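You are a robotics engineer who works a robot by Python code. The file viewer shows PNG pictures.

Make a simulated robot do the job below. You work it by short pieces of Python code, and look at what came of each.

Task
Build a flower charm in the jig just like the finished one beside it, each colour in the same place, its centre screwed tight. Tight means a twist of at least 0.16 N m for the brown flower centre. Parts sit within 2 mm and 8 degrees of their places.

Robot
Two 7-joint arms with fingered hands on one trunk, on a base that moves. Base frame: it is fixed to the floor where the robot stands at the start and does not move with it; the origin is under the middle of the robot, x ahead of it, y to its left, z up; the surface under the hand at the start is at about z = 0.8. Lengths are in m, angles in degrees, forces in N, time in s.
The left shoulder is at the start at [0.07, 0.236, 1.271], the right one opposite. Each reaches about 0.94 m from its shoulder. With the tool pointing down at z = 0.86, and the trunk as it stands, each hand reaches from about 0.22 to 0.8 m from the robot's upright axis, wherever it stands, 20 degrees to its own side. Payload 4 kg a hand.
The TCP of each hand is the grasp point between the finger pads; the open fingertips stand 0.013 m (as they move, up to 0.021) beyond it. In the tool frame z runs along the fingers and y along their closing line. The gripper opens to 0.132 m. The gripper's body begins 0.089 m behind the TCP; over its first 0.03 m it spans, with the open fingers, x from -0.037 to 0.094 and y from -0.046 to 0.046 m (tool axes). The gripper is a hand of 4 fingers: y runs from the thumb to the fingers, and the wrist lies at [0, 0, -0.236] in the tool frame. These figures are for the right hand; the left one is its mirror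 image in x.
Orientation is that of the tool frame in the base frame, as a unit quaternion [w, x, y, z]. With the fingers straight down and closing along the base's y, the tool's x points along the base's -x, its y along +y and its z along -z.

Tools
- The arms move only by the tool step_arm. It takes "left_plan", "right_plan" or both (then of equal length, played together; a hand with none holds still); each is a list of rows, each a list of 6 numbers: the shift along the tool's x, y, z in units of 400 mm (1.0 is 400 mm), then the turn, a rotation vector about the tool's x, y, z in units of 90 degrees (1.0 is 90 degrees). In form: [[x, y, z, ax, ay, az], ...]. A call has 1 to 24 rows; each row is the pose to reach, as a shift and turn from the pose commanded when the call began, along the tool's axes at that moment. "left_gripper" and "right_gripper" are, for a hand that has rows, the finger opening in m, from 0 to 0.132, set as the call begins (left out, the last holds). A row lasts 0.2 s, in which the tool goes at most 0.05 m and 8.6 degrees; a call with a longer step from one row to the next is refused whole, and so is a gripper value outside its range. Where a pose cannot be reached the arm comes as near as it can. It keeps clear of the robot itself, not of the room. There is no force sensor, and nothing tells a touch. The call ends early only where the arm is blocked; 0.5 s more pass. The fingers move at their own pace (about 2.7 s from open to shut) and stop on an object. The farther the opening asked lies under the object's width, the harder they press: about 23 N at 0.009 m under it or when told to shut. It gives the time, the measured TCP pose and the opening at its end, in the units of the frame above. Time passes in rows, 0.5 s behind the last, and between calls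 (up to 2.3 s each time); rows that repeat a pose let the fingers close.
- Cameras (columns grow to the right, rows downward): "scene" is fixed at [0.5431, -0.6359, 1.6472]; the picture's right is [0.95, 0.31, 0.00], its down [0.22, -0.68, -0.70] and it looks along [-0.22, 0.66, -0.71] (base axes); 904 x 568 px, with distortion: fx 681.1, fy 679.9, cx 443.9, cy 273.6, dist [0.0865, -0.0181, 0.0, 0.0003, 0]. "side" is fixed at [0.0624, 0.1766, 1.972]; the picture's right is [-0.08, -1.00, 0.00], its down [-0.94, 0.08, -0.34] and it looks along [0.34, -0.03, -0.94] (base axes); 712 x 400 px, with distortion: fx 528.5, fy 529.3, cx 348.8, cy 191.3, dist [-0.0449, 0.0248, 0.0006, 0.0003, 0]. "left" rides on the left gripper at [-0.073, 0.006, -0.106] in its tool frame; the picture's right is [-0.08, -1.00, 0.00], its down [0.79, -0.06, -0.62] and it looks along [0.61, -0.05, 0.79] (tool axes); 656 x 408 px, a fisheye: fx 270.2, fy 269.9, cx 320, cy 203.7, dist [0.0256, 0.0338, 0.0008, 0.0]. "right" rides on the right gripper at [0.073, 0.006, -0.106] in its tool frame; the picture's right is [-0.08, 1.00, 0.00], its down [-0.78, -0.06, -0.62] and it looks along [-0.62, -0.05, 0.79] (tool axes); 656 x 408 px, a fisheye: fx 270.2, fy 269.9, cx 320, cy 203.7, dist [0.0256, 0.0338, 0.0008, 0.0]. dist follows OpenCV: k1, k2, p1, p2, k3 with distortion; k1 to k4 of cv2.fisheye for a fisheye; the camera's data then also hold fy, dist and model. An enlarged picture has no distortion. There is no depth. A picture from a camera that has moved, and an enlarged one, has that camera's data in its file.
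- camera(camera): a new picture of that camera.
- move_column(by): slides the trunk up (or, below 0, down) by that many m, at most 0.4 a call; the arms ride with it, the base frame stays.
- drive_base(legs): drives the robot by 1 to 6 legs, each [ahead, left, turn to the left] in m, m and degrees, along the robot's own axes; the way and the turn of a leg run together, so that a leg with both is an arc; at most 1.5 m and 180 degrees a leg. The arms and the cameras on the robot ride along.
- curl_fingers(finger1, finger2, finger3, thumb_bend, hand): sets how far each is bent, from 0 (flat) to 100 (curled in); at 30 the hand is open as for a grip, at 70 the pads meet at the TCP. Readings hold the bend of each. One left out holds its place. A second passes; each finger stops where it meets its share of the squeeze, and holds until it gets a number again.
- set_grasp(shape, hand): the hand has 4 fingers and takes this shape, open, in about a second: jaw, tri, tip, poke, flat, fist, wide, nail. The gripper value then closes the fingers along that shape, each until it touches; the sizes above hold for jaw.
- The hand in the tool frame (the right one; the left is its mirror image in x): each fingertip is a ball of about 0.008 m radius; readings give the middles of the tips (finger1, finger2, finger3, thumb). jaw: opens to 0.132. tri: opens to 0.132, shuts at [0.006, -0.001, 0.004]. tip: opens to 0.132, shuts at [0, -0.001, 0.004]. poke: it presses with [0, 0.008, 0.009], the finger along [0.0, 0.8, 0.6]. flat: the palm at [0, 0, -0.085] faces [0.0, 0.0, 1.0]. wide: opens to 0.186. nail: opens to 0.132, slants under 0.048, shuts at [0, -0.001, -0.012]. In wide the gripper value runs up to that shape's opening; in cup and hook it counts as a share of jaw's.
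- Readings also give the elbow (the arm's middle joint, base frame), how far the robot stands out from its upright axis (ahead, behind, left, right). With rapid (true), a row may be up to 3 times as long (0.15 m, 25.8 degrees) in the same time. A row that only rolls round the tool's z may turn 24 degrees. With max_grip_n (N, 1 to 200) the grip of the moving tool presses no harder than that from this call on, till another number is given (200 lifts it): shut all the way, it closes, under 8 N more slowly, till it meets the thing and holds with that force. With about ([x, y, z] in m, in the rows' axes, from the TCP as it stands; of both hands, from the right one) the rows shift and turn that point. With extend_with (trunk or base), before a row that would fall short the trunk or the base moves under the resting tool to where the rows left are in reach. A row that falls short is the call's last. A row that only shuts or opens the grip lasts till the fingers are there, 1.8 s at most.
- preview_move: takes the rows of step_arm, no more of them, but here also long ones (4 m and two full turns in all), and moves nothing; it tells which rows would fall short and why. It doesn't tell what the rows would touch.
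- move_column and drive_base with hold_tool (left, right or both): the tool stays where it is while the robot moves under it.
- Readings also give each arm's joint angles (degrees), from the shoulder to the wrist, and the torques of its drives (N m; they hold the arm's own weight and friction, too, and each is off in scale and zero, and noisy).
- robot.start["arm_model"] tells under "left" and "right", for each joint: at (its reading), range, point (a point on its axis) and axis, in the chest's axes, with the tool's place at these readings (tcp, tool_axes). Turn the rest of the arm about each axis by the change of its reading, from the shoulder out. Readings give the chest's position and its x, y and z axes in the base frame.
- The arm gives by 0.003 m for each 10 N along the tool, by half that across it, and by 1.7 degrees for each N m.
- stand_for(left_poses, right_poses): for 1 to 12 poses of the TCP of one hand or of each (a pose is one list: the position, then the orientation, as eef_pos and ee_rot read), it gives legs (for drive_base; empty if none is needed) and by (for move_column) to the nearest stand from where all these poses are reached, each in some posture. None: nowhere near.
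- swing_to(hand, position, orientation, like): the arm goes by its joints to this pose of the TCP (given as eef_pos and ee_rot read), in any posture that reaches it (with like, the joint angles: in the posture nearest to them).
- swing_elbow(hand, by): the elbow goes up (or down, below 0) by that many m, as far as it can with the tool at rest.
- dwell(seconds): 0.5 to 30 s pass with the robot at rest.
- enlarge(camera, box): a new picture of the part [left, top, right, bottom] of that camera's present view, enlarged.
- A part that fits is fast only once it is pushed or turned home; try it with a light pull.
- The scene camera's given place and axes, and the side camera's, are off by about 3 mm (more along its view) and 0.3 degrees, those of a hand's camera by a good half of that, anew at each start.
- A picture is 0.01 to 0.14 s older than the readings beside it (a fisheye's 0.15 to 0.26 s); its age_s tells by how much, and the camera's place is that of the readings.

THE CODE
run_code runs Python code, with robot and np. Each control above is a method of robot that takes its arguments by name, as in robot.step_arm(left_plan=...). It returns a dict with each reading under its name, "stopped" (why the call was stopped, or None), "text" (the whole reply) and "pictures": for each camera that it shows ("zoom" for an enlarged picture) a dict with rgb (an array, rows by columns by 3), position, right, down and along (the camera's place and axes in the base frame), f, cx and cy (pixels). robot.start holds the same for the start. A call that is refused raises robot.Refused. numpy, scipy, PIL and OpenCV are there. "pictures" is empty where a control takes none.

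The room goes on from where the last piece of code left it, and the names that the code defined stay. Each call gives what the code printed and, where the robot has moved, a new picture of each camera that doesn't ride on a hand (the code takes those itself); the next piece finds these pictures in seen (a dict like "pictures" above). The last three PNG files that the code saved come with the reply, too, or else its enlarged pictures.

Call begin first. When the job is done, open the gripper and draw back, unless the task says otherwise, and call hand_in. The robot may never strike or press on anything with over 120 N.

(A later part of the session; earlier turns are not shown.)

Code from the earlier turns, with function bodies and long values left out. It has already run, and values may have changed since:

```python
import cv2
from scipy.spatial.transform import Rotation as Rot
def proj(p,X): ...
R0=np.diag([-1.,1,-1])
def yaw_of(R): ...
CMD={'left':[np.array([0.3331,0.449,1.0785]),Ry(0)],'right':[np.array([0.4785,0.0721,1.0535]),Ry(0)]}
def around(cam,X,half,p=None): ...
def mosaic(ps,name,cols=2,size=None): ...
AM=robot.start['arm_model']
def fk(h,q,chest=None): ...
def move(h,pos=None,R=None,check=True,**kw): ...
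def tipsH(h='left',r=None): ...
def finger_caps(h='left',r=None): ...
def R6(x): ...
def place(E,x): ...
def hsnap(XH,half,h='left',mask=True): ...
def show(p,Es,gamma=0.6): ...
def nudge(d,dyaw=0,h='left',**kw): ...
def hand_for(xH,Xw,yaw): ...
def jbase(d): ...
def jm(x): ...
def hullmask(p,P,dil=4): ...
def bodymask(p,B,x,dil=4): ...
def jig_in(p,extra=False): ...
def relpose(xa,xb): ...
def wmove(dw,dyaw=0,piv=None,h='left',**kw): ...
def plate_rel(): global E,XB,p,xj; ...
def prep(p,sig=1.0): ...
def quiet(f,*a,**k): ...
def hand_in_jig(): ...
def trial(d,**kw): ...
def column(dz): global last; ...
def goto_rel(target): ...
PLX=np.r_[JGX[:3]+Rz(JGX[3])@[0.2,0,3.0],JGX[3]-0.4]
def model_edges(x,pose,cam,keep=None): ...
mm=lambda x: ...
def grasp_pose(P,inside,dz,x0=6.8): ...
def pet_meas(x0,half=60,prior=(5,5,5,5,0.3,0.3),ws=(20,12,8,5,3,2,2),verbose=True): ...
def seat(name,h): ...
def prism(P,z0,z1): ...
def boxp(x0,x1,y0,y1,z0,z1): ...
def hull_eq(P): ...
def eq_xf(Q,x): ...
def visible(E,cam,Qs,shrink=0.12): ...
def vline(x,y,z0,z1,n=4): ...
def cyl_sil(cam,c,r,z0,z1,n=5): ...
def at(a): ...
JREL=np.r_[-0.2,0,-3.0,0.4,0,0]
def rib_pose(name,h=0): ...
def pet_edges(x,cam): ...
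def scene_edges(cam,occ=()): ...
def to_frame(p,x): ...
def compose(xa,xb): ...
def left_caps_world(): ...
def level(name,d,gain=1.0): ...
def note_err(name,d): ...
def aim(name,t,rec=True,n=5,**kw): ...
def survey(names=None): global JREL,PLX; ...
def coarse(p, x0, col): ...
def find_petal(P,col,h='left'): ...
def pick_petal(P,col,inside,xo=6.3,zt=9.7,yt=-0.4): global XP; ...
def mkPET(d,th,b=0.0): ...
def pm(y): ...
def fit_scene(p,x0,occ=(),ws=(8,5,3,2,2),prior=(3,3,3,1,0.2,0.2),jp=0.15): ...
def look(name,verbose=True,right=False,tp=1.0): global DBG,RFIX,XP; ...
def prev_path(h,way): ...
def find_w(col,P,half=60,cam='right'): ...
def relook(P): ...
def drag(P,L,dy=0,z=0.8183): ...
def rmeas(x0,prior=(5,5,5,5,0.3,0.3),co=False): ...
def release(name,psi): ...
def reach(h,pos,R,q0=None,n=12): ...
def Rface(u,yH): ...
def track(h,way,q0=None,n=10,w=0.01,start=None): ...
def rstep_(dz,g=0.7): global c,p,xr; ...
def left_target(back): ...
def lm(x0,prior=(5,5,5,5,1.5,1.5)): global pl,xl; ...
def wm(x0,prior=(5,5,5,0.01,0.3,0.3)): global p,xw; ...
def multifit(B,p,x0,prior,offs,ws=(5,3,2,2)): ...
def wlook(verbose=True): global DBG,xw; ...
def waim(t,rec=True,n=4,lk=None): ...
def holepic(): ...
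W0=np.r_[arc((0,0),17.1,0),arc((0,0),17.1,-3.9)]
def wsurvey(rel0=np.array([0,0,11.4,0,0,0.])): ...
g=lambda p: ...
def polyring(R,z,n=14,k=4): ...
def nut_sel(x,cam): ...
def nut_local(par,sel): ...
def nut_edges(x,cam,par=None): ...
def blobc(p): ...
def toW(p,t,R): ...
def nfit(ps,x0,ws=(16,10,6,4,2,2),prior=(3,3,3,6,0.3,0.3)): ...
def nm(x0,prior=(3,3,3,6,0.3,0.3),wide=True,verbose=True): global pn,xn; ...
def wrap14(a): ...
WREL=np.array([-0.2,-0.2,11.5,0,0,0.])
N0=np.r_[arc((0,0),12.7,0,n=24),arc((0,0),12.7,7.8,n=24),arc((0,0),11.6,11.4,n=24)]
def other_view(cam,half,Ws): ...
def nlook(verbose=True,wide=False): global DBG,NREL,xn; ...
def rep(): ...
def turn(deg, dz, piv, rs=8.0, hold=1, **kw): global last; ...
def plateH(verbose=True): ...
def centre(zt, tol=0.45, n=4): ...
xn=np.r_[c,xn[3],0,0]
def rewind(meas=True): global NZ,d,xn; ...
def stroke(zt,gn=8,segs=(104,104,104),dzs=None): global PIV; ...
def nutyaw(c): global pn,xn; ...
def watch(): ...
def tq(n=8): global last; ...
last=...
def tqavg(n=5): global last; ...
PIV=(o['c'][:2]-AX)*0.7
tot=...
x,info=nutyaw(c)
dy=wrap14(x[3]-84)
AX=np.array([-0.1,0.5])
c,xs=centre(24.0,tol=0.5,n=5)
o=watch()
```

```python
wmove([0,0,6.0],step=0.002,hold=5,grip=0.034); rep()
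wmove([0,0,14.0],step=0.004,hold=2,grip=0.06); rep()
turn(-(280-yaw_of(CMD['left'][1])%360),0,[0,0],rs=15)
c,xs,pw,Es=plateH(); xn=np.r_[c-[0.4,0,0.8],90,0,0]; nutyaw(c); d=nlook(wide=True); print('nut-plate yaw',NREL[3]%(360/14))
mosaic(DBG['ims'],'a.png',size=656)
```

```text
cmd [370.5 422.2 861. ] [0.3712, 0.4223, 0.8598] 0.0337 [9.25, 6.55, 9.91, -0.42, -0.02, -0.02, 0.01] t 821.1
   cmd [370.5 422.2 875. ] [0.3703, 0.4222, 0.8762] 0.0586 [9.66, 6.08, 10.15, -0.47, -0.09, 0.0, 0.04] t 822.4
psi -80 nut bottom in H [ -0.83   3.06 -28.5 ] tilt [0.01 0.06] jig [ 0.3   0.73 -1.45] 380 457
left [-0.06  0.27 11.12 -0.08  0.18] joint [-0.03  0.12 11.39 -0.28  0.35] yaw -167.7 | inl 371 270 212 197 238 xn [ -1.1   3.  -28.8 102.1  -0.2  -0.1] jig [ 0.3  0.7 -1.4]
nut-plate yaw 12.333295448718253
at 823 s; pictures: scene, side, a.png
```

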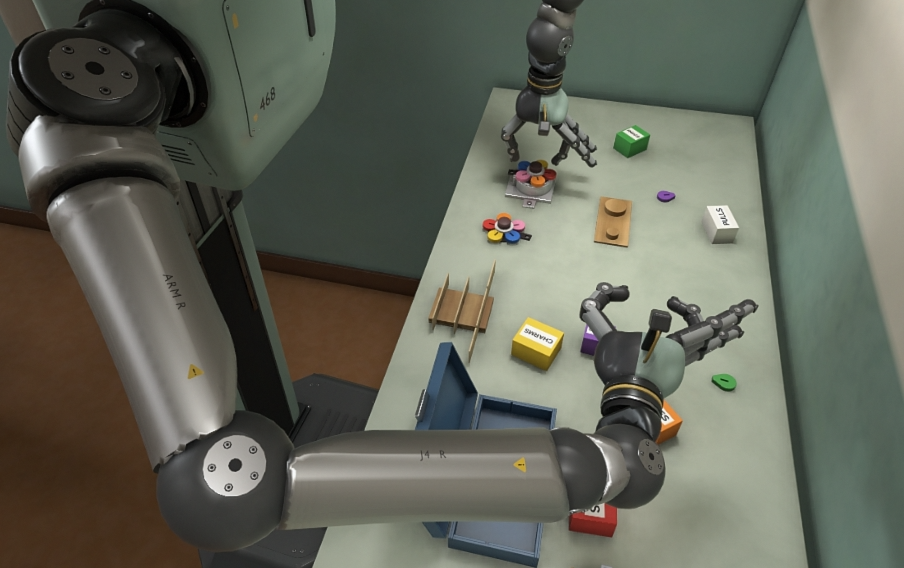

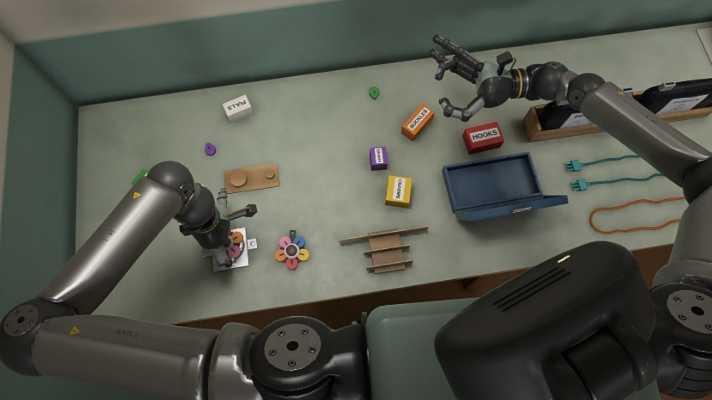

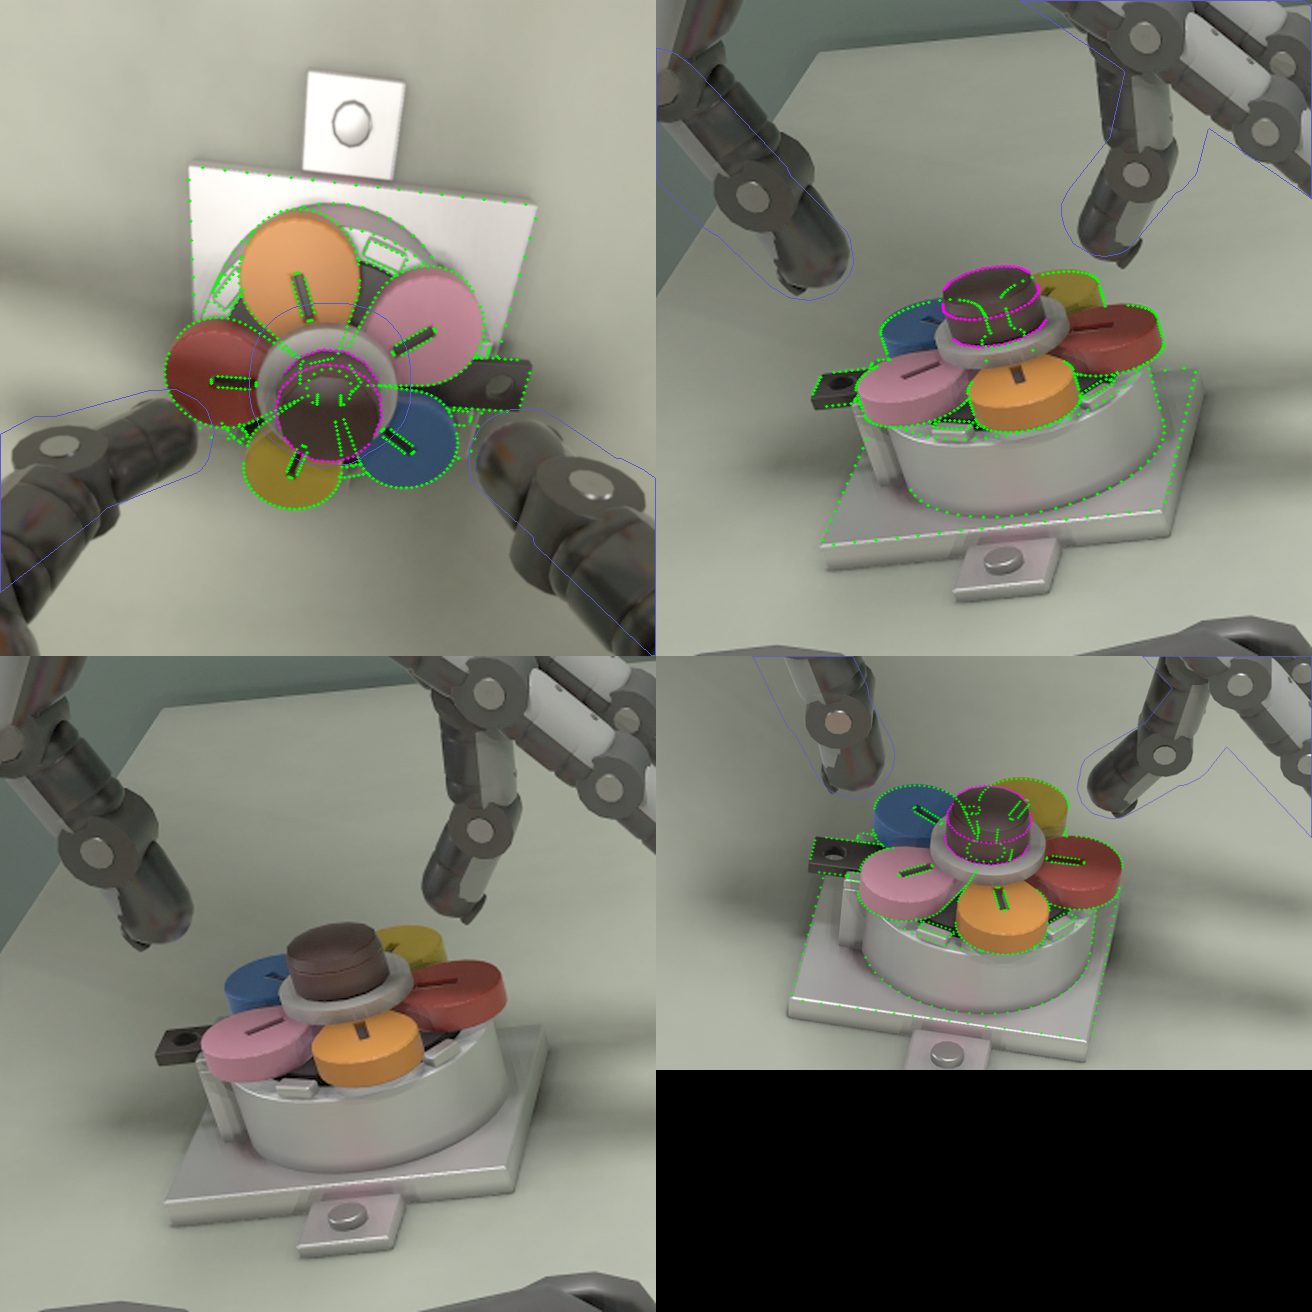

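```python
wmove([0,0,25],step=0.008,hold=0)
last=robot.set_grasp(shape='tri',hand='left')
ims=[]
for gp in (0.045,0.032,0.024,0.016,0.008):
    move('left',grip=gp,max_grip_n=8,hold=8,verbose=False); print(gp,last['left_finger_gap'],np.round(tipsH(),1).tolist(),last['left_bend'])
    if gp in(0.032,0.016): ims+= [g(hsnap([8,0,-4],110)),g(around('right',np.array(last['left_eef_pos']),35))]
mosaic(ims,'a.png',size=656)
```

```text
0.045 0.0457 [[22.4, 29.8, -4.8], [0.1, 30.5, -4.7], [-23.5, 102.4, 11.6], [0.2, -33.2, -3.4]] [57.0, 57.0, 1.0, 56.0]
0.032 0.0306 [[23.5, 24.1, -6.3], [-0.0, 23.4, -4.6], [-23.5, 102.4, 11.6], [-0.6, -25.4, -4.3]] [60.0, 60.0, 1.0, 61.0]
0.024 0.0251 [[23.1, 20.3, -4.7], [0.1, 19.4, -4.9], [-22.9, 102.6, 11.1], [0.3, -22.4, -3.4]] [63.0, 63.0, 1.0, 62.0]
0.016 0.0153 [[23.4, 16.0, -4.7], [0.7, 16.2, -6.6], [-23.1, 101.6, 12.2], [-0.1, -17.8, -4.1]] [65.0, 65.0, 1.0, 65.0]
0.008 0.0096 [[22.8, 12.9, -5.3], [-0.7, 11.5, -5.0], [-23.6, 100.7, 11.1], [-0.5, -13.8, -3.3]] [68.0, 68.0, 2.0, 67.0]
at 839 s; pictures: scene, side, a.png
```

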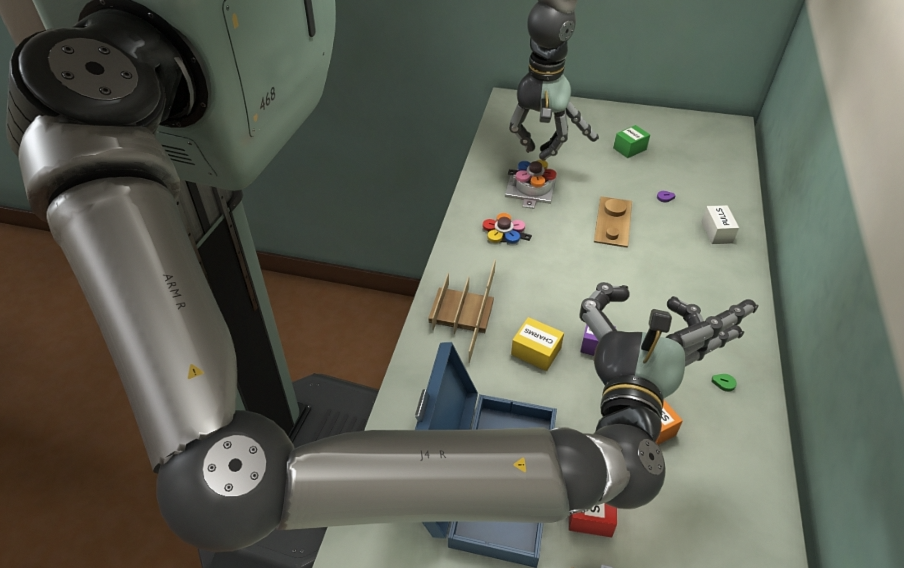

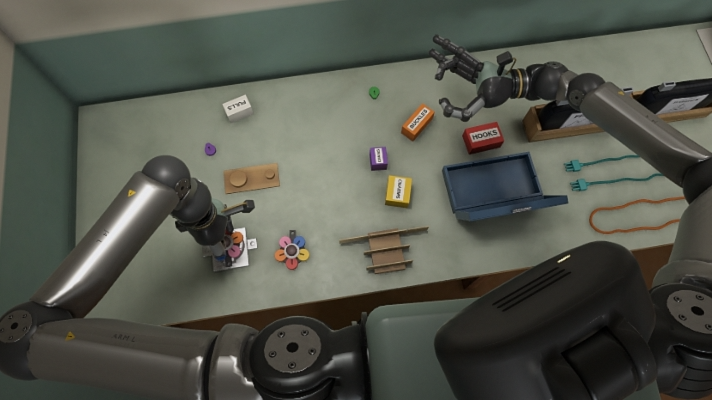

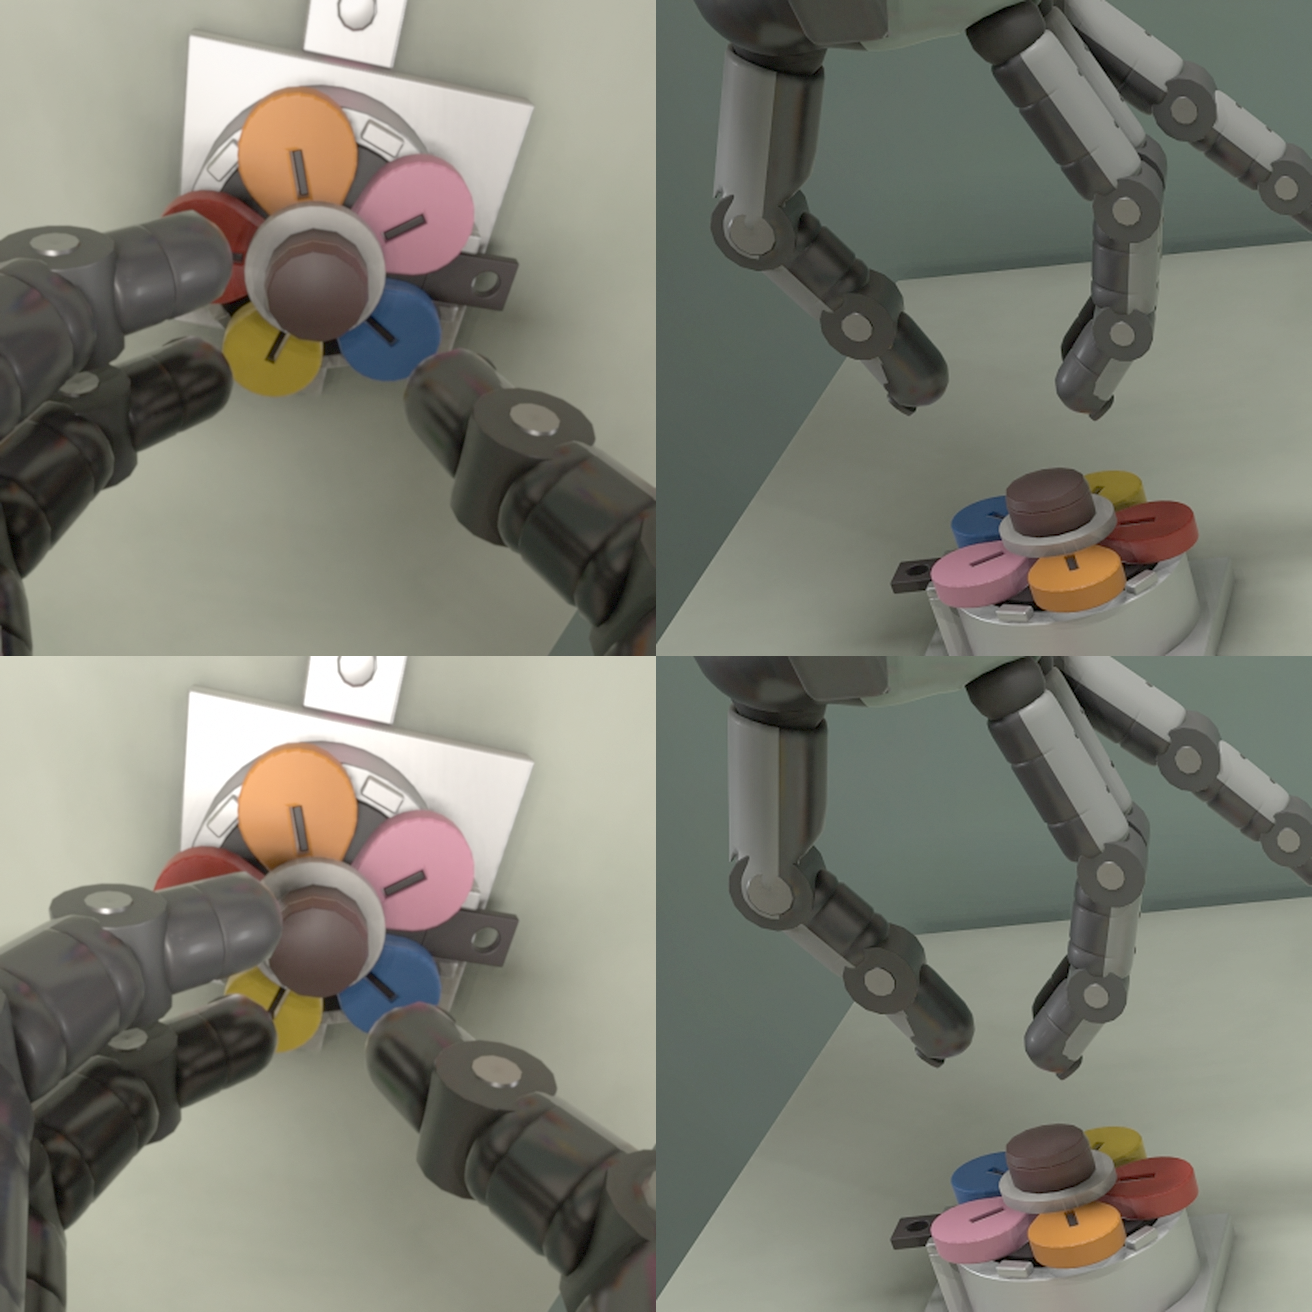

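```python
_fc=finger_caps
def finger_caps(h='left',r=None):
    r=r or last; caps=_fc(h,r)
    if h=='left' and r['left_shape']=='tri':
        f=tipsH(h,r)[0].copy(); f[0]=23; a=np.array((0,17,15)); caps=caps+[(f,f+a,8.5),(f+a,f+a+(0,12,25),10),(f+a+(0,12,25),f+a+(0,-5,65),10)]
    return caps
def axes_w(q):
    m=AM['left']; R=np.eye(3); out=[]
    for i in range(7):
        a=np.array(m['axis'][i]); a=a/np.linalg.norm(a); out.append(R@a); R=R@Rot.from_rotvec(a*np.radians(q[i]-m['at'][i])).as_matrix()
    return np.array(out)@np.array(last['chest axes'])
def wrench(tqv,base,cH):
    q=np.array(last['left_joint angles']); pos,R,pts=fk('left',q); A=axes_w(q); P=pos+R@R0@(np.r_[cH[:2],-5]*1e-3)
    J=np.array([np.r_[np.cross(A[i],P-pts[i]),A[i][2]] for i in range(7)]); w=np.array([.3,.3,.3,.3,2,2,30])
    s=np.linalg.lstsq(J*w[:,None],(np.array(tqv)-base)*w,rcond=None)[0]; return np.r_[(R@R0).T@s[:3],s[3]]
def tqall(n=3):
    global last
    a=[last['left_joint torques']]
    for k in range(n): last=robot.dwell(seconds=0.5); a.append(last['left_joint torques'])
    return np.mean(a,0)
move('left',grip=0.035,hold=7,verbose=False)
AX=np.array([8.0,0.0])
c,xs,pw,Es=plateH(); nudge([c[0]-AX[0],c[1]-AX[1],xs[2]+32],step=0.008,hold=2)
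c,xs=centre(23.5,tol=0.6,n=4); BASE=tqall(4); print(BASE); xn=np.r_[c,xn[3],0,0]
i0=g(hsnap(c+[0,0,6],70))
move('left',grip=0.0,max_grip_n=7,hold=8,verbose=False); o=watch(); print(np.round(tipsH(),1).tolist(),last['left_bend'],'wrench',np.round(wrench(tqall(1),BASE,o['c']),2))
mosaic([i0,g(hsnap(c+[0,0,6],70)),show(o['pw'],[o['Es']]),g(around('right',PLX[:3]*1e-3+[0,0,0.015],25))],'a.png',size=656)
```

```text
psi -80 nut bottom in H [ -0.19   1.28 -54.1 ] tilt [ 0.05 -0.02] jig [ 0.26  0.73 -1.45] 337 405
psi -80 nut bottom in H [  9.14   0.28 -20.12] tilt [ 0.04 -0.01] jig [ 0.17  0.73 -1.54] 302 371
psi -80 nut bottom in H [  7.49   0.29 -11.55] tilt [ 0.05 -0.04] jig [ 0.17  0.76 -1.57] 265 330
psi -80 nut bottom in H [  7.28   0.6  -11.66] tilt [ 0.04 -0.04] jig [ 0.18  0.77 -1.58] 265 328
psi -80 nut bottom in H [  7.71   0.56 -12.81] tilt [ 0.04 -0.03] jig [ 0.19  0.77 -1.55] 273 330
   cmd [371.6 430.6 858.7] [0.3726, 0.4306, 0.8591] 0.0366 [9.02, 7.1, 9.83, -0.71, 0.01, -0.12, 0.06] t 846.1
[ 9.3    7.192  9.954 -0.454 -0.018 -0.054  0.008]
psi -80 nut H [  8.9   0.5 -13.3 111.7] 19/24 nut-plate yaw 1.6 plate z -24.9 tilt [-0.  -0.1] jig [ 0.5  0.4 -0.3] gap 0.01 tq [9.77, 5.82, 10.5, -0.25, 0.87, -0.02, 0.07] yawerr 0.23 z 0.8598
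[[23.2, 8.8, -5.2], [0.2, 12.7, -4.1], [-23.0, 86.2, 0.5], [0.2, -14.0, -2.8]] [70.0, 68.0, 16.0, 67.0] wrench [ 2.04  1.93 -1.83  0.03]
at 851 s; pictures: scene, side, a.png
```

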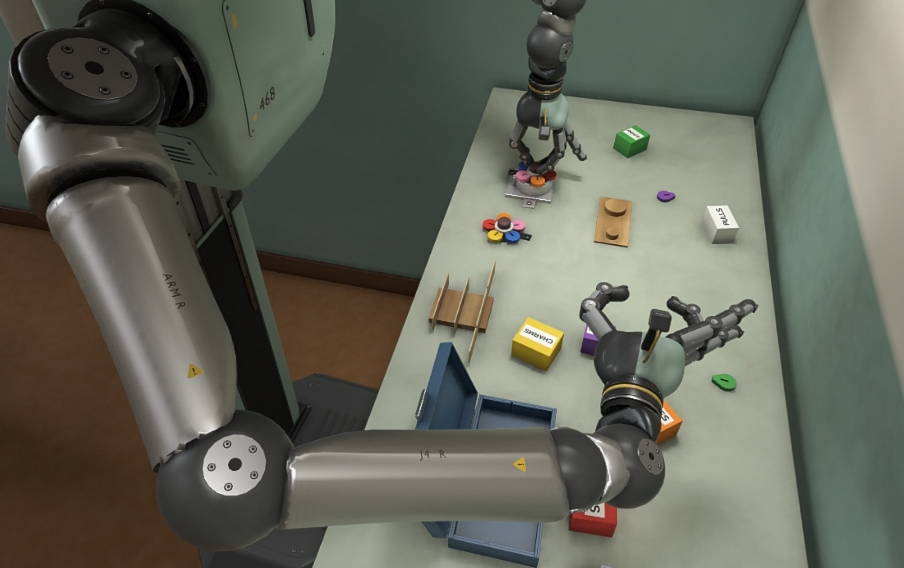

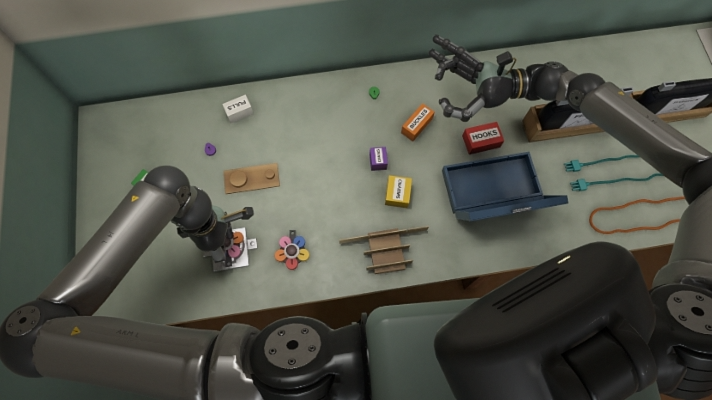

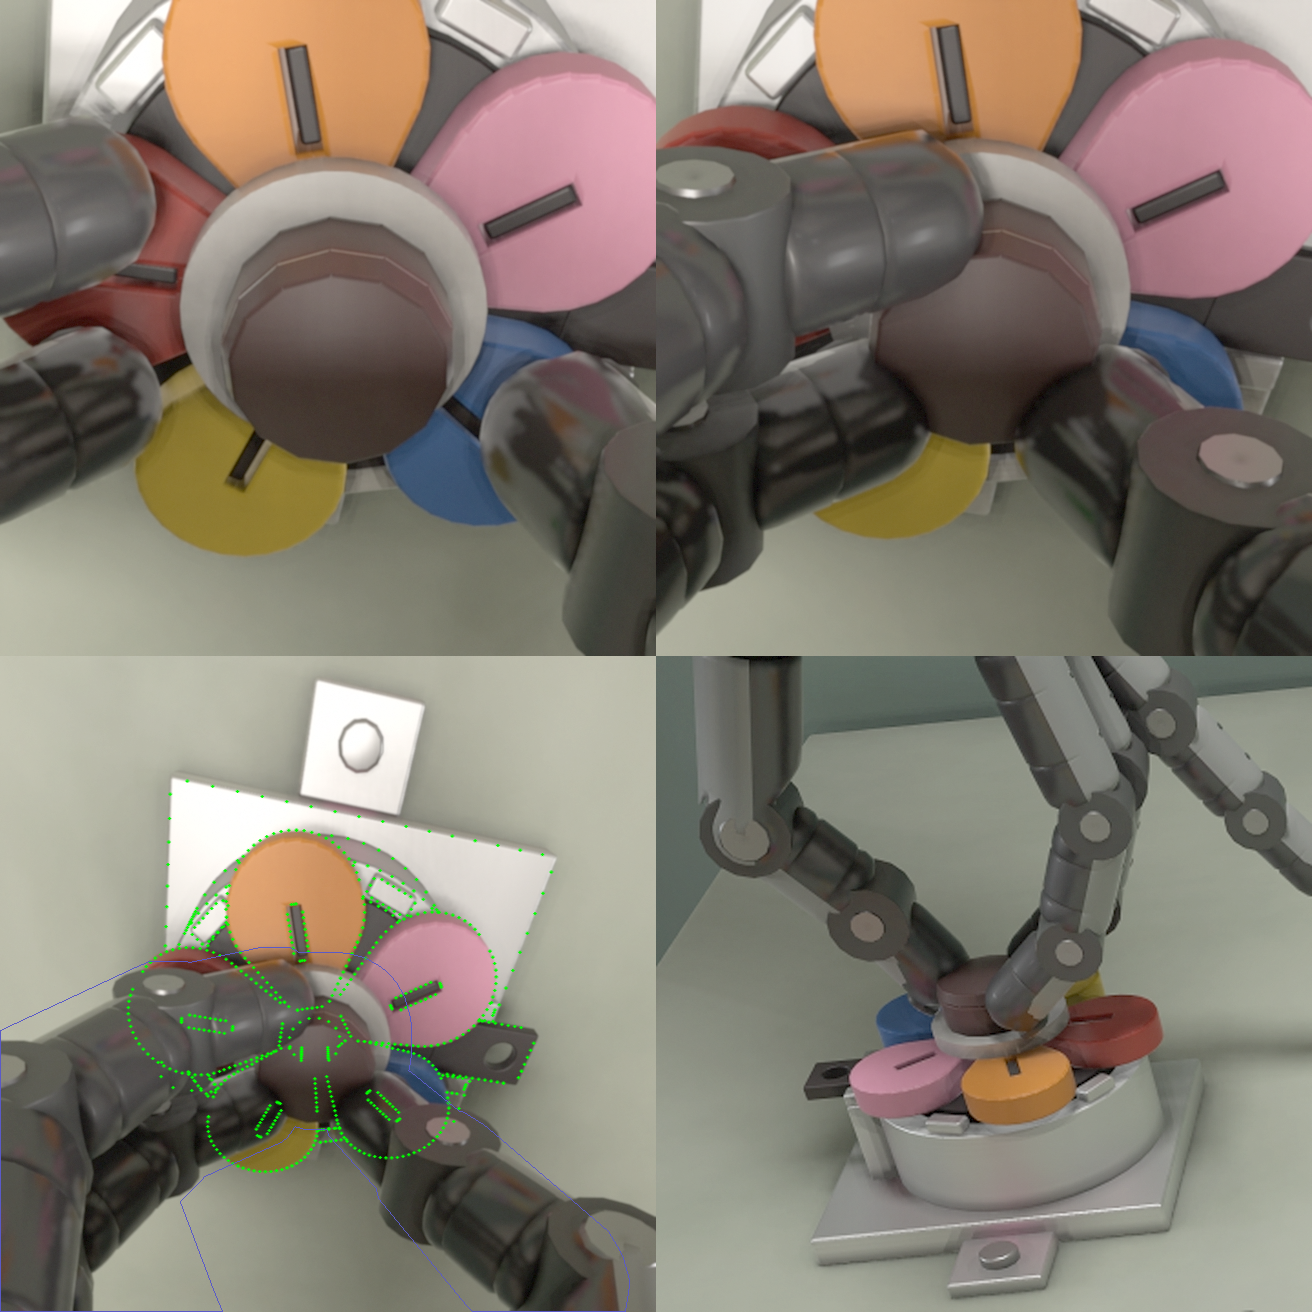

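```python
def w2(n=1):
    c,xs,pw,Es=plateH(False); x,info=nutyaw(c); t=tqall(n); w=wrench(t,BASE,c)
    print('psi %.0f'%yaw_of(CMD['left'][1]),'stud H',np.round(c[:2],1),'plate z %.1f'%xs[2],'nut yaw H %.1f'%x[3],'rel %.1f'%((x[3]-xs[3])%(360/14)),'%d/%d'%(info['inl'],info['n']),'jig',np.round(JREL[[0,1,3]]+xs[6:],1),'tilt',np.round(xs[4:6],1),'j7 %.3f'%t[6],'F',np.round(w[:3],1),'M %.3f'%w[3],'tips',np.round(tipsH()[[0,1,3],1:],1).tolist())
    return dict(c=c,xs=xs,x=x,w=w,pw=pw,Es=Es,t=t)
wmove([0,0,-1.2],hold=1,grip=0.0,max_grip_n=13); o=w2()
for k in range(3):
    turn(7,0,o['c'][:2]-[-0.3,0.6]); o=w2()
    if o['w'][3]<-0.22 or np.hypot(*o['w'][:2])>7: break
mosaic([g(hsnap(o['c']+[0,0,6],70)),g(around('right',PLX[:3]*1e-3+[0,0,0.015],25))],'a.png',size=656)
```

```text
psi -80 stud H [ 9.3 -0. ] plate z -24.7 nut yaw H 112.8 rel 3.0 19/25 jig [ 0.5  0.3 -0.1] tilt [ 0.  -0.1] j7 0.015 F [ 2.6  1.8 -5. ] M -0.010 tips [[9.2, -4.1], [11.7, -3.6], [-14.0, -2.8]]
psi -87 stud H [ 9.6 -0.3] plate z -25.0 nut yaw H 113.4 rel 0.1 16/20 jig [0.2 0.1 0.7] tilt [ 0. -0.] j7 0.005 F [ 3.1  1.6 -8. ] M -0.019 tips [[8.0, -4.2], [11.1, -4.1], [-10.7, -2.0]]
psi -94 stud H [10.2 -0.4] plate z -24.5 nut yaw H 115.9 rel 20.5 20/25 jig [ 0.3 -0.1  1. ] tilt [-0.1 -0.1] j7 0.035 F [ 3.4  1.2 -5.2] M 0.013 tips [[8.0, -4.2], [11.1, -4.1], [-10.7, -2.0]]
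psi -101 stud H [11.2 -0.8] plate z -24.2 nut yaw H 118.0 rel 14.4 16/23 jig [ 0.3 -0.1  1.1] tilt [-0.  -0.1] j7 0.050 F [ 4.9  2.  -8.4] M 0.015 tips [[7.7, -3.7], [10.3, -4.7], [-11.4, -2.2]]
at 856 s; pictures: scene, side, a.png
```

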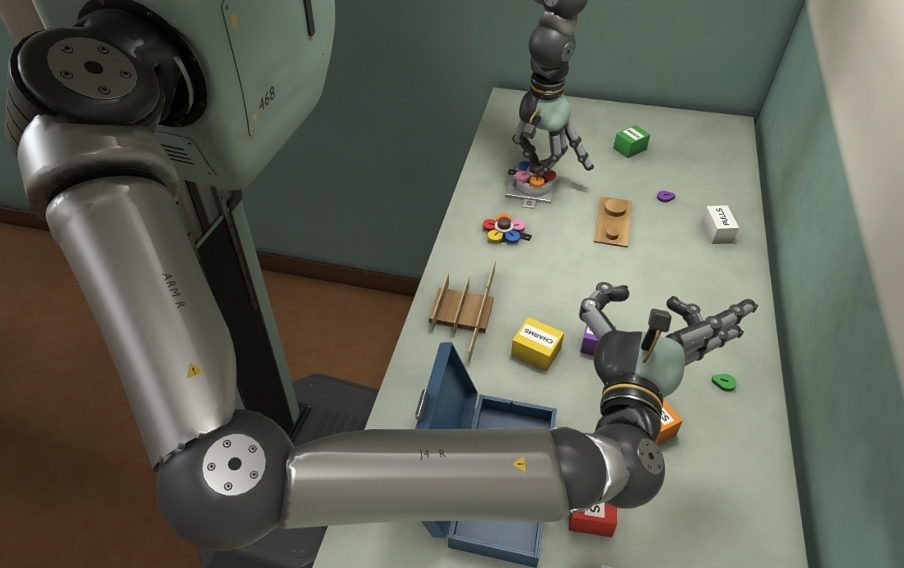

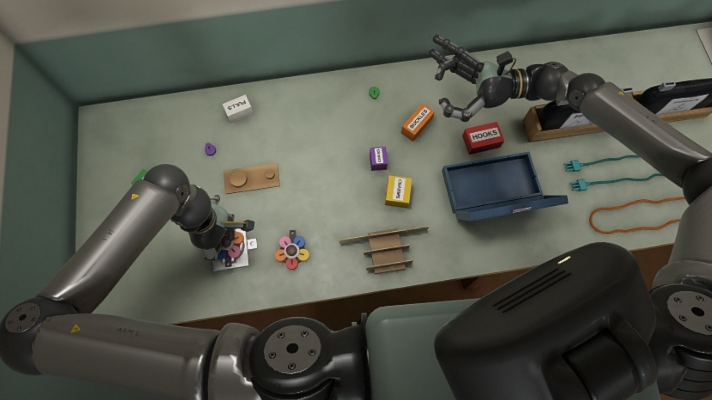

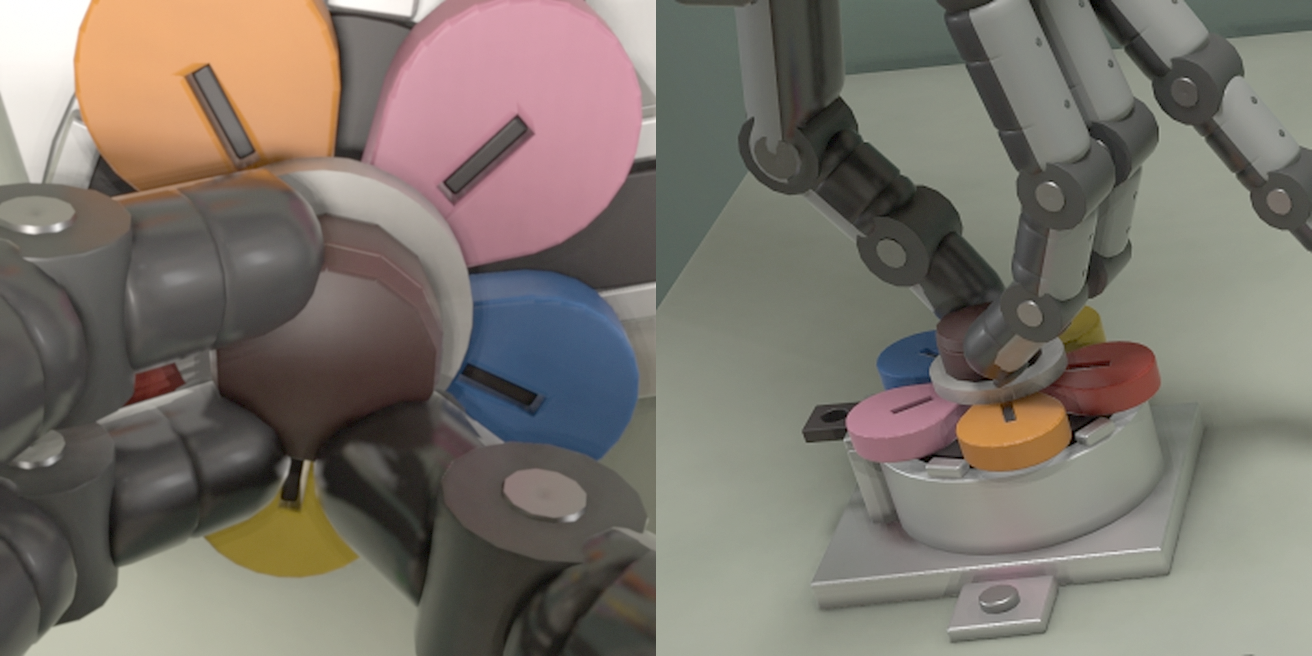

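```python
def balls(p,T,rs=(8,8,8,9.5)):
    im=g(p).copy()
    for t,r in zip(T,rs):
        v=t-p['position']*1000; v/=np.linalg.norm(v); a=np.cross(v,[0,0,1.]); a/=np.linalg.norm(a); b=np.cross(v,a)
        P=np.array([t+r*(np.cos(u)*a+np.sin(u)*b) for u in np.linspace(0,2*np.pi,40)]+[t])
        for u,w in proj(p,P*1e-3):
            if abs(u)<3000 and abs(w)<3000: cv2.circle(im,(int(round(u)),int(round(w))),1,(255,255,0),-1)
    return im
T=tipsH(); T[0,0]=23; T[1,0]=T[3,0]=0
pl=hsnap(o['c']+[0,0,6],70)
xs=o['xs'][:6]; TP=(T-xs[:3])@R6(xs); print('tips in plate frame: r, h over washer',np.round(np.c_[np.hypot(TP[:,0],TP[:,1]),TP[:,2]-11.4],1))
qr,E2,j2=other_view('right',32,[place(W0,WREL),place(N0,np.r_[0,0,11.4,0,0,0])]); qs,E1,j1=other_view('scene',32,[place(W0,WREL),place(N0,np.r_[0,0,11.4,0,0,0])])
a=balls(qr,TP); b=balls(qs,TP)
mosaic([balls(pl,T),cv2.resize(a[150:450,180:480],(656,656),interpolation=cv2.INTER_CUBIC),cv2.resize(b[80:380,300:600],(656,656),interpolation=cv2.INTER_CUBIC)],'a.png')
```

```text
tips in plate frame: r, h over washer [[14.5  9.2]
 [15.8  8.2]
 [97.4 14.8]
 [15.5 10.6]]
at 856 s; pictures: a.png
```

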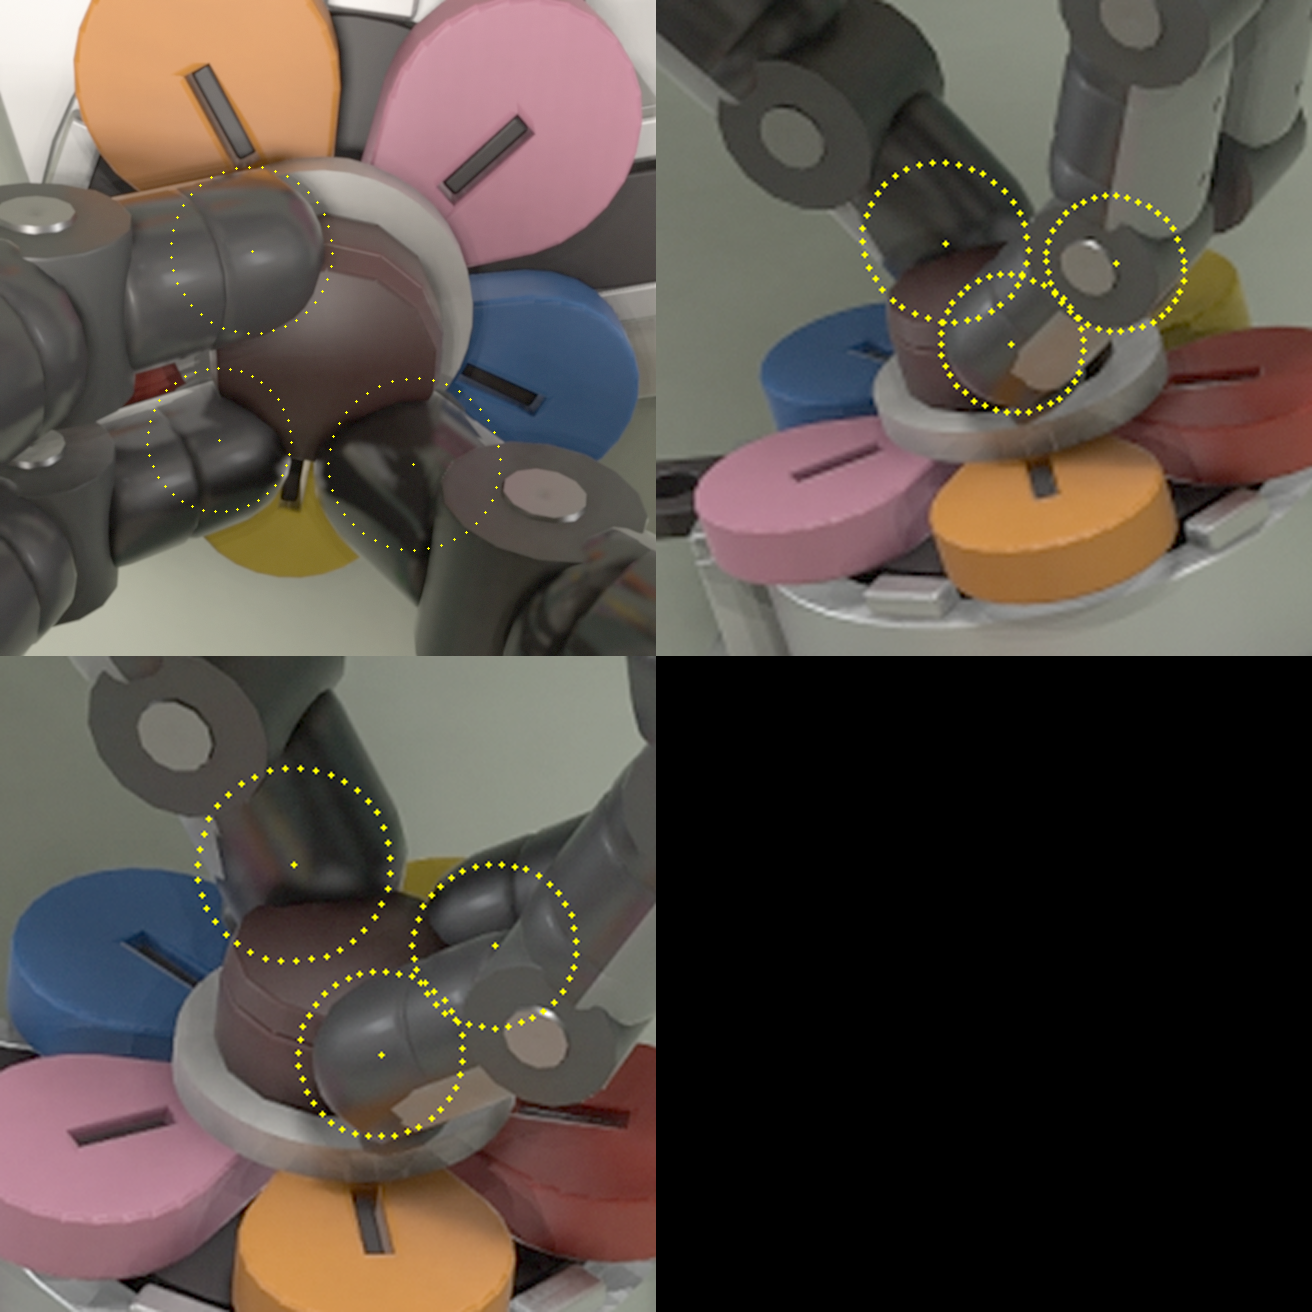

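```python
wmove([0,0,2.0],step=0.002,hold=6,grip=0.042)
wmove([0,0,22],step=0.006,hold=0)
last=robot.set_grasp(shape='tip',hand='left')
move('left',grip=0.040,hold=8,verbose=False)
turn(-(290-yaw_of(CMD['left'][1])%360),0,[0,0],rs=15)
c,xs,pw,Es=plateH(); xn=np.r_[c,90,0,0]; x,info=nutyaw(c); print('nut',np.round(x,1),info['inl'],info['n'],'rel',(x[3]-xs[3])%(360/14))
turn(-wrap14(x[3]-88),0,[0,0]); xn[3]=88
AX=np.array([-0.1,0.3])
c,xs,pw,Es=plateH(); nudge([c[0]-AX[0],c[1]-AX[1],xs[2]+32],step=0.008,hold=2)
c,xs=centre(23.8,tol=0.5,n=4); BASE=tqall(4); print(BASE)
ims=[]
for gp in (0.027,0.023,0.0195):
    move('left',grip=gp,max_grip_n=200,hold=5,verbose=False); o=w2(); T=tipsH(); print('   asked',gp,'gap',last['left_finger_gap'],'tip dist %.1f'%(T[1,1]-T[3,1]),last['left_bend'])
    ims.append(balls(hsnap(o['c']+[0,0,6],60),T))
ims.append(g(around('right',PLX[:3]*1e-3+[0,0,0.015],25)))
mosaic(ims,'a.png',size=656)
```

```text
psi -70 nut bottom in H [  7.15  -4.83 -34.57] tilt [ 0.02 -0.02] jig [0.07 0.02 0.74] 356 465
nut [  7.1  -4.9 -34.3  81.8  -0.1   0. ] 68 75 rel 5.5586031518197885
psi -76 nut bottom in H [  6.99  -3.63 -34.72] tilt [0.03 0.  ] jig [0.04 0.04 0.62] 361 462
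psi -76 nut bottom in H [  0.96   0.13 -20.3 ] tilt [0.05 0.02] jig [0.04 0.03 0.63] 296 393
psi -76 nut bottom in H [ -0.46   0.08 -13.01] tilt [0.03 0.05] jig [0.02 0.16 0.45] 273 370
psi -76 nut bottom in H [ -0.18   0.14 -12.03] tilt [0.03 0.05] jig [0.03 0.15 0.46] 280 372
   cmd [373.  421.6 859.1] [0.3727, 0.4219, 0.8597] 0.0407 [9.63, 6.44, 9.92, -0.26, -0.04, -0.06, 0.0] t 868.1
[ 9.704  6.624  9.978 -0.338 -0.032 -0.048  0.002]
psi -76 stud H [-0.4 -0.3] plate z -23.7 nut yaw H 84.7 rel 5.0 58/61 jig [-0.4  0.5  0.2] tilt [0.1 0.1] j7 -0.010 F [-0.   0.2 -0.6] M -0.012 tips [[101.3, 11.0], [20.3, -5.6], [-22.3, -3.2]]
   asked 0.027 gap 0.026 tip dist 42.6 [2.0, 63.0, 4.0, 62.0]
psi -76 stud H [-0.4 -0.4] plate z -23.8 nut yaw H 86.0 rel 6.3 58/62 jig [-0.5  0.3  0.4] tilt [0. 0.] j7 -0.010 F [ 0.   0.3 -0.9] M -0.012 tips [[98.9, 9.9], [17.5, -4.6], [-23.9, -3.1]]
   asked 0.023 gap 0.0254 tip dist 41.4 [5.0, 64.0, 4.0, 61.0]
psi -76 stud H [-0.3 -0.3] plate z -23.8 nut yaw H 84.2 rel 4.8 54/54 jig [-0.3  0.3  0.4] tilt [0.  0.1] j7 -0.020 F [-0.1  0.  -1.1] M -0.022 tips [[78.2, -3.4], [15.9, -5.1], [-21.0, -2.9]]
   asked 0.0195 gap 0.0224 tip dist 36.9 [26.0, 65.0, 16.0, 63.0]
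at 877 s; pictures: scene, side, a.png
```

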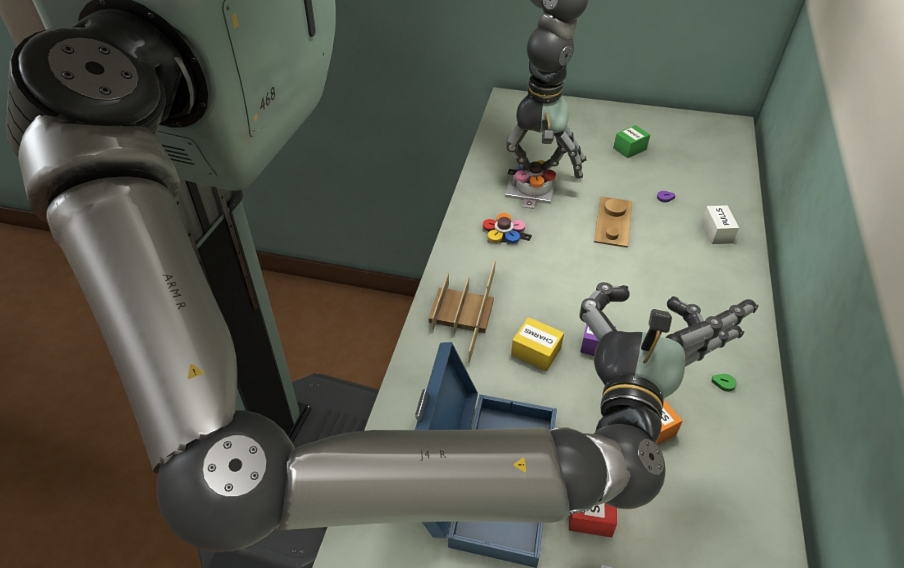

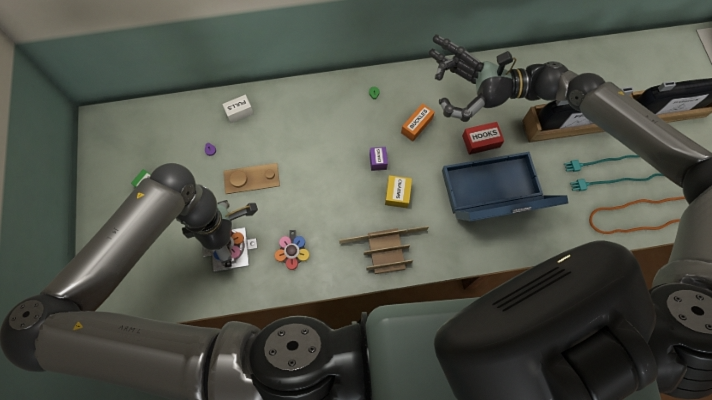

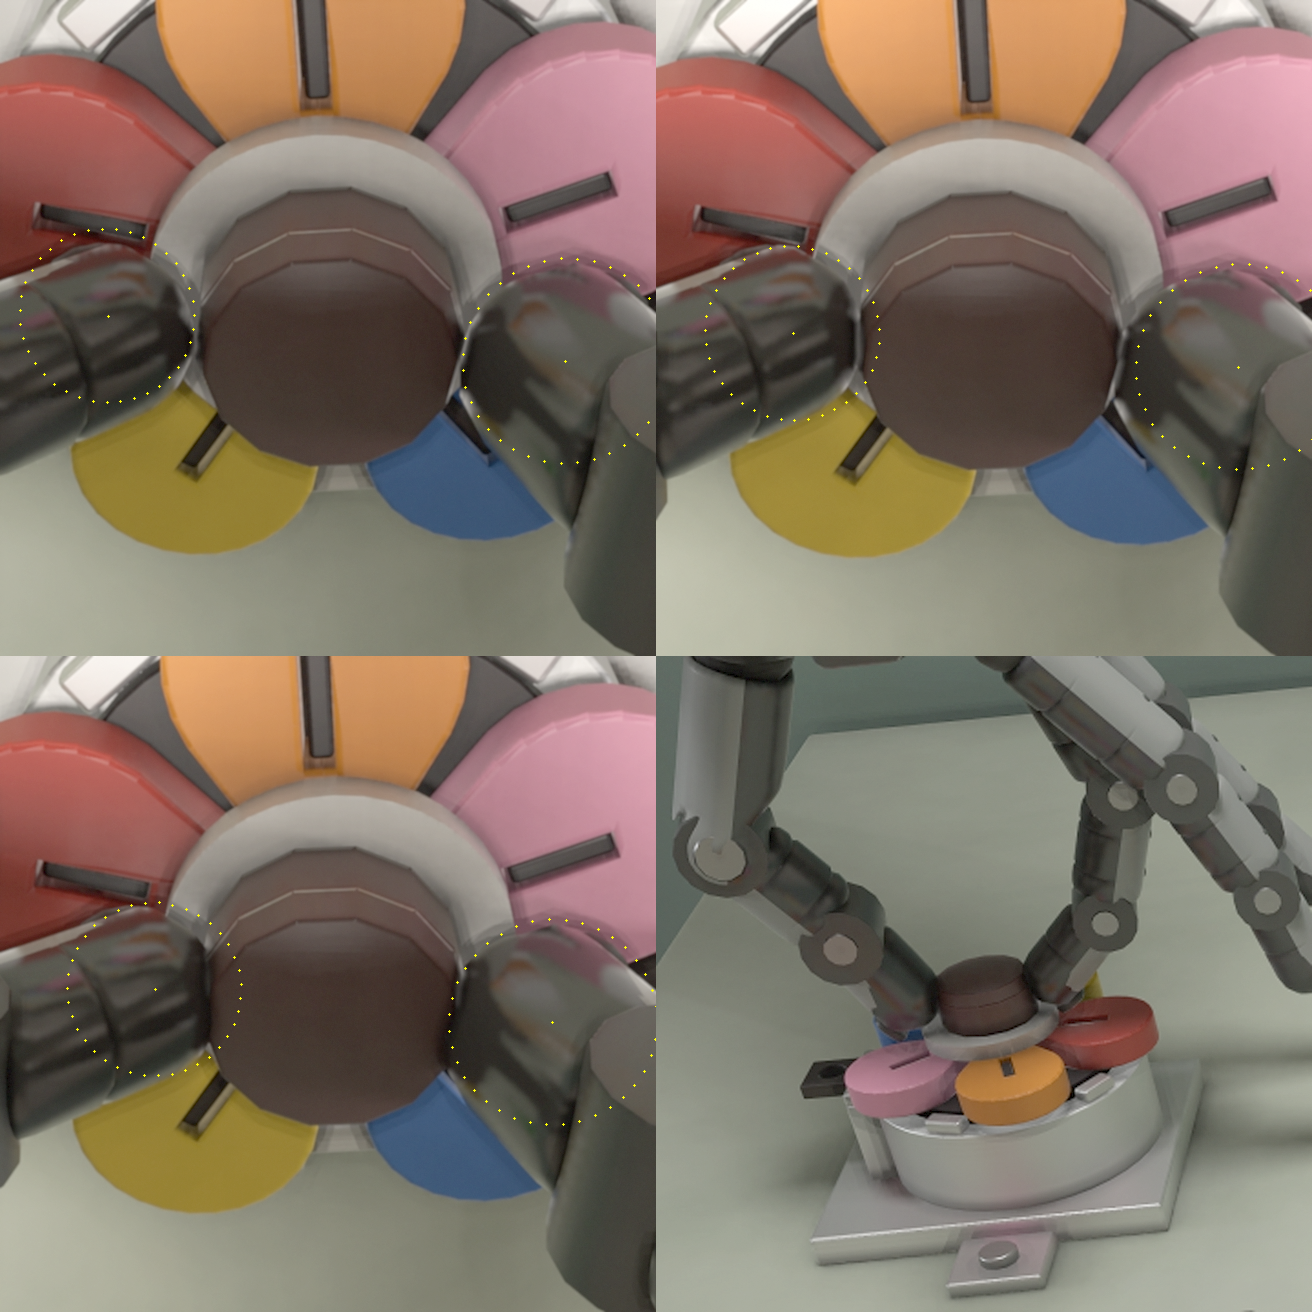

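```python
def tstep(a):
    global o
    turn(a,-0.02,0.7*(o['c'][:2]-[-0.3,0.6])); o=w2(); return o
LOG=[]
for k in range(10):
    y0=o['x'][3]; tstep(9); LOG.append((o['x'][3]-y0,o['w'][3]))
    if o['w'][3]<-0.2 or np.hypot(*o['w'][:2])>4 or abs(o['c'][0]+0.2)>1.8 or o['xs'][2]<-25.3 or o['x'][3]-y0>6: break
mosaic([balls(hsnap(o['c']+[0,0,6],60),tipsH()),g(around('right',PLX[:3]*1e-3+[0,0,0.015],25))],'a.png',size=656)
```

```text
psi -85 stud H [-0.4 -0.7] plate z -23.8 nut yaw H 85.3 rel 22.8 53/55 jig [0.2 0.1 0.6] tilt [0.1 0. ] j7 -0.040 F [-0.1  0.1 -0.6] M -0.042 tips [[78.2, -3.4], [15.9, -5.1], [-21.0, -2.9]]
psi -94 stud H [-0.5 -0.7] plate z -23.9 nut yaw H 84.5 rel 15.8 52/54 jig [0.2 0.1 0.6] tilt [0.  0.1] j7 -0.035 F [-0.2  0.1 -0. ] M -0.037 tips [[78.2, -3.4], [15.9, -5.1], [-21.0, -2.9]]
psi -103 stud H [-0.9 -0.6] plate z -23.5 nut yaw H 84.5 rel 4.8 48/54 jig [0.1 0.1 0.5] tilt [ 0. -0.] j7 0.000 F [ 0.4 -0.3 -1.6] M -0.003 tips [[78.2, -3.4], [15.9, -5.1], [-21.0, -2.9]]
psi -112 stud H [-0.7 -0.7] plate z -25.3 nut yaw H 78.4 rel 15.0 49/54 jig [-0.7  0.5  0.8] tilt [0. 0.] j7 0.000 F [ 0.4  0.2 -4.9] M -0.002 tips [[96.6, 8.6], [18.9, -6.2], [-20.2, -4.4]]
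psi -121 stud H [-1.1  0. ] plate z -22.9 nut yaw H 86.5 rel 14.2 54/59 jig [0.2 0.2 1.1] tilt [0. 0.] j7 -0.020 F [ 0.4  1.1 -2.6] M -0.021 tips [[96.6, 8.6], [17.8, -5.5], [-20.2, -4.4]]
at 887 s; pictures: scene, side, a.png
```

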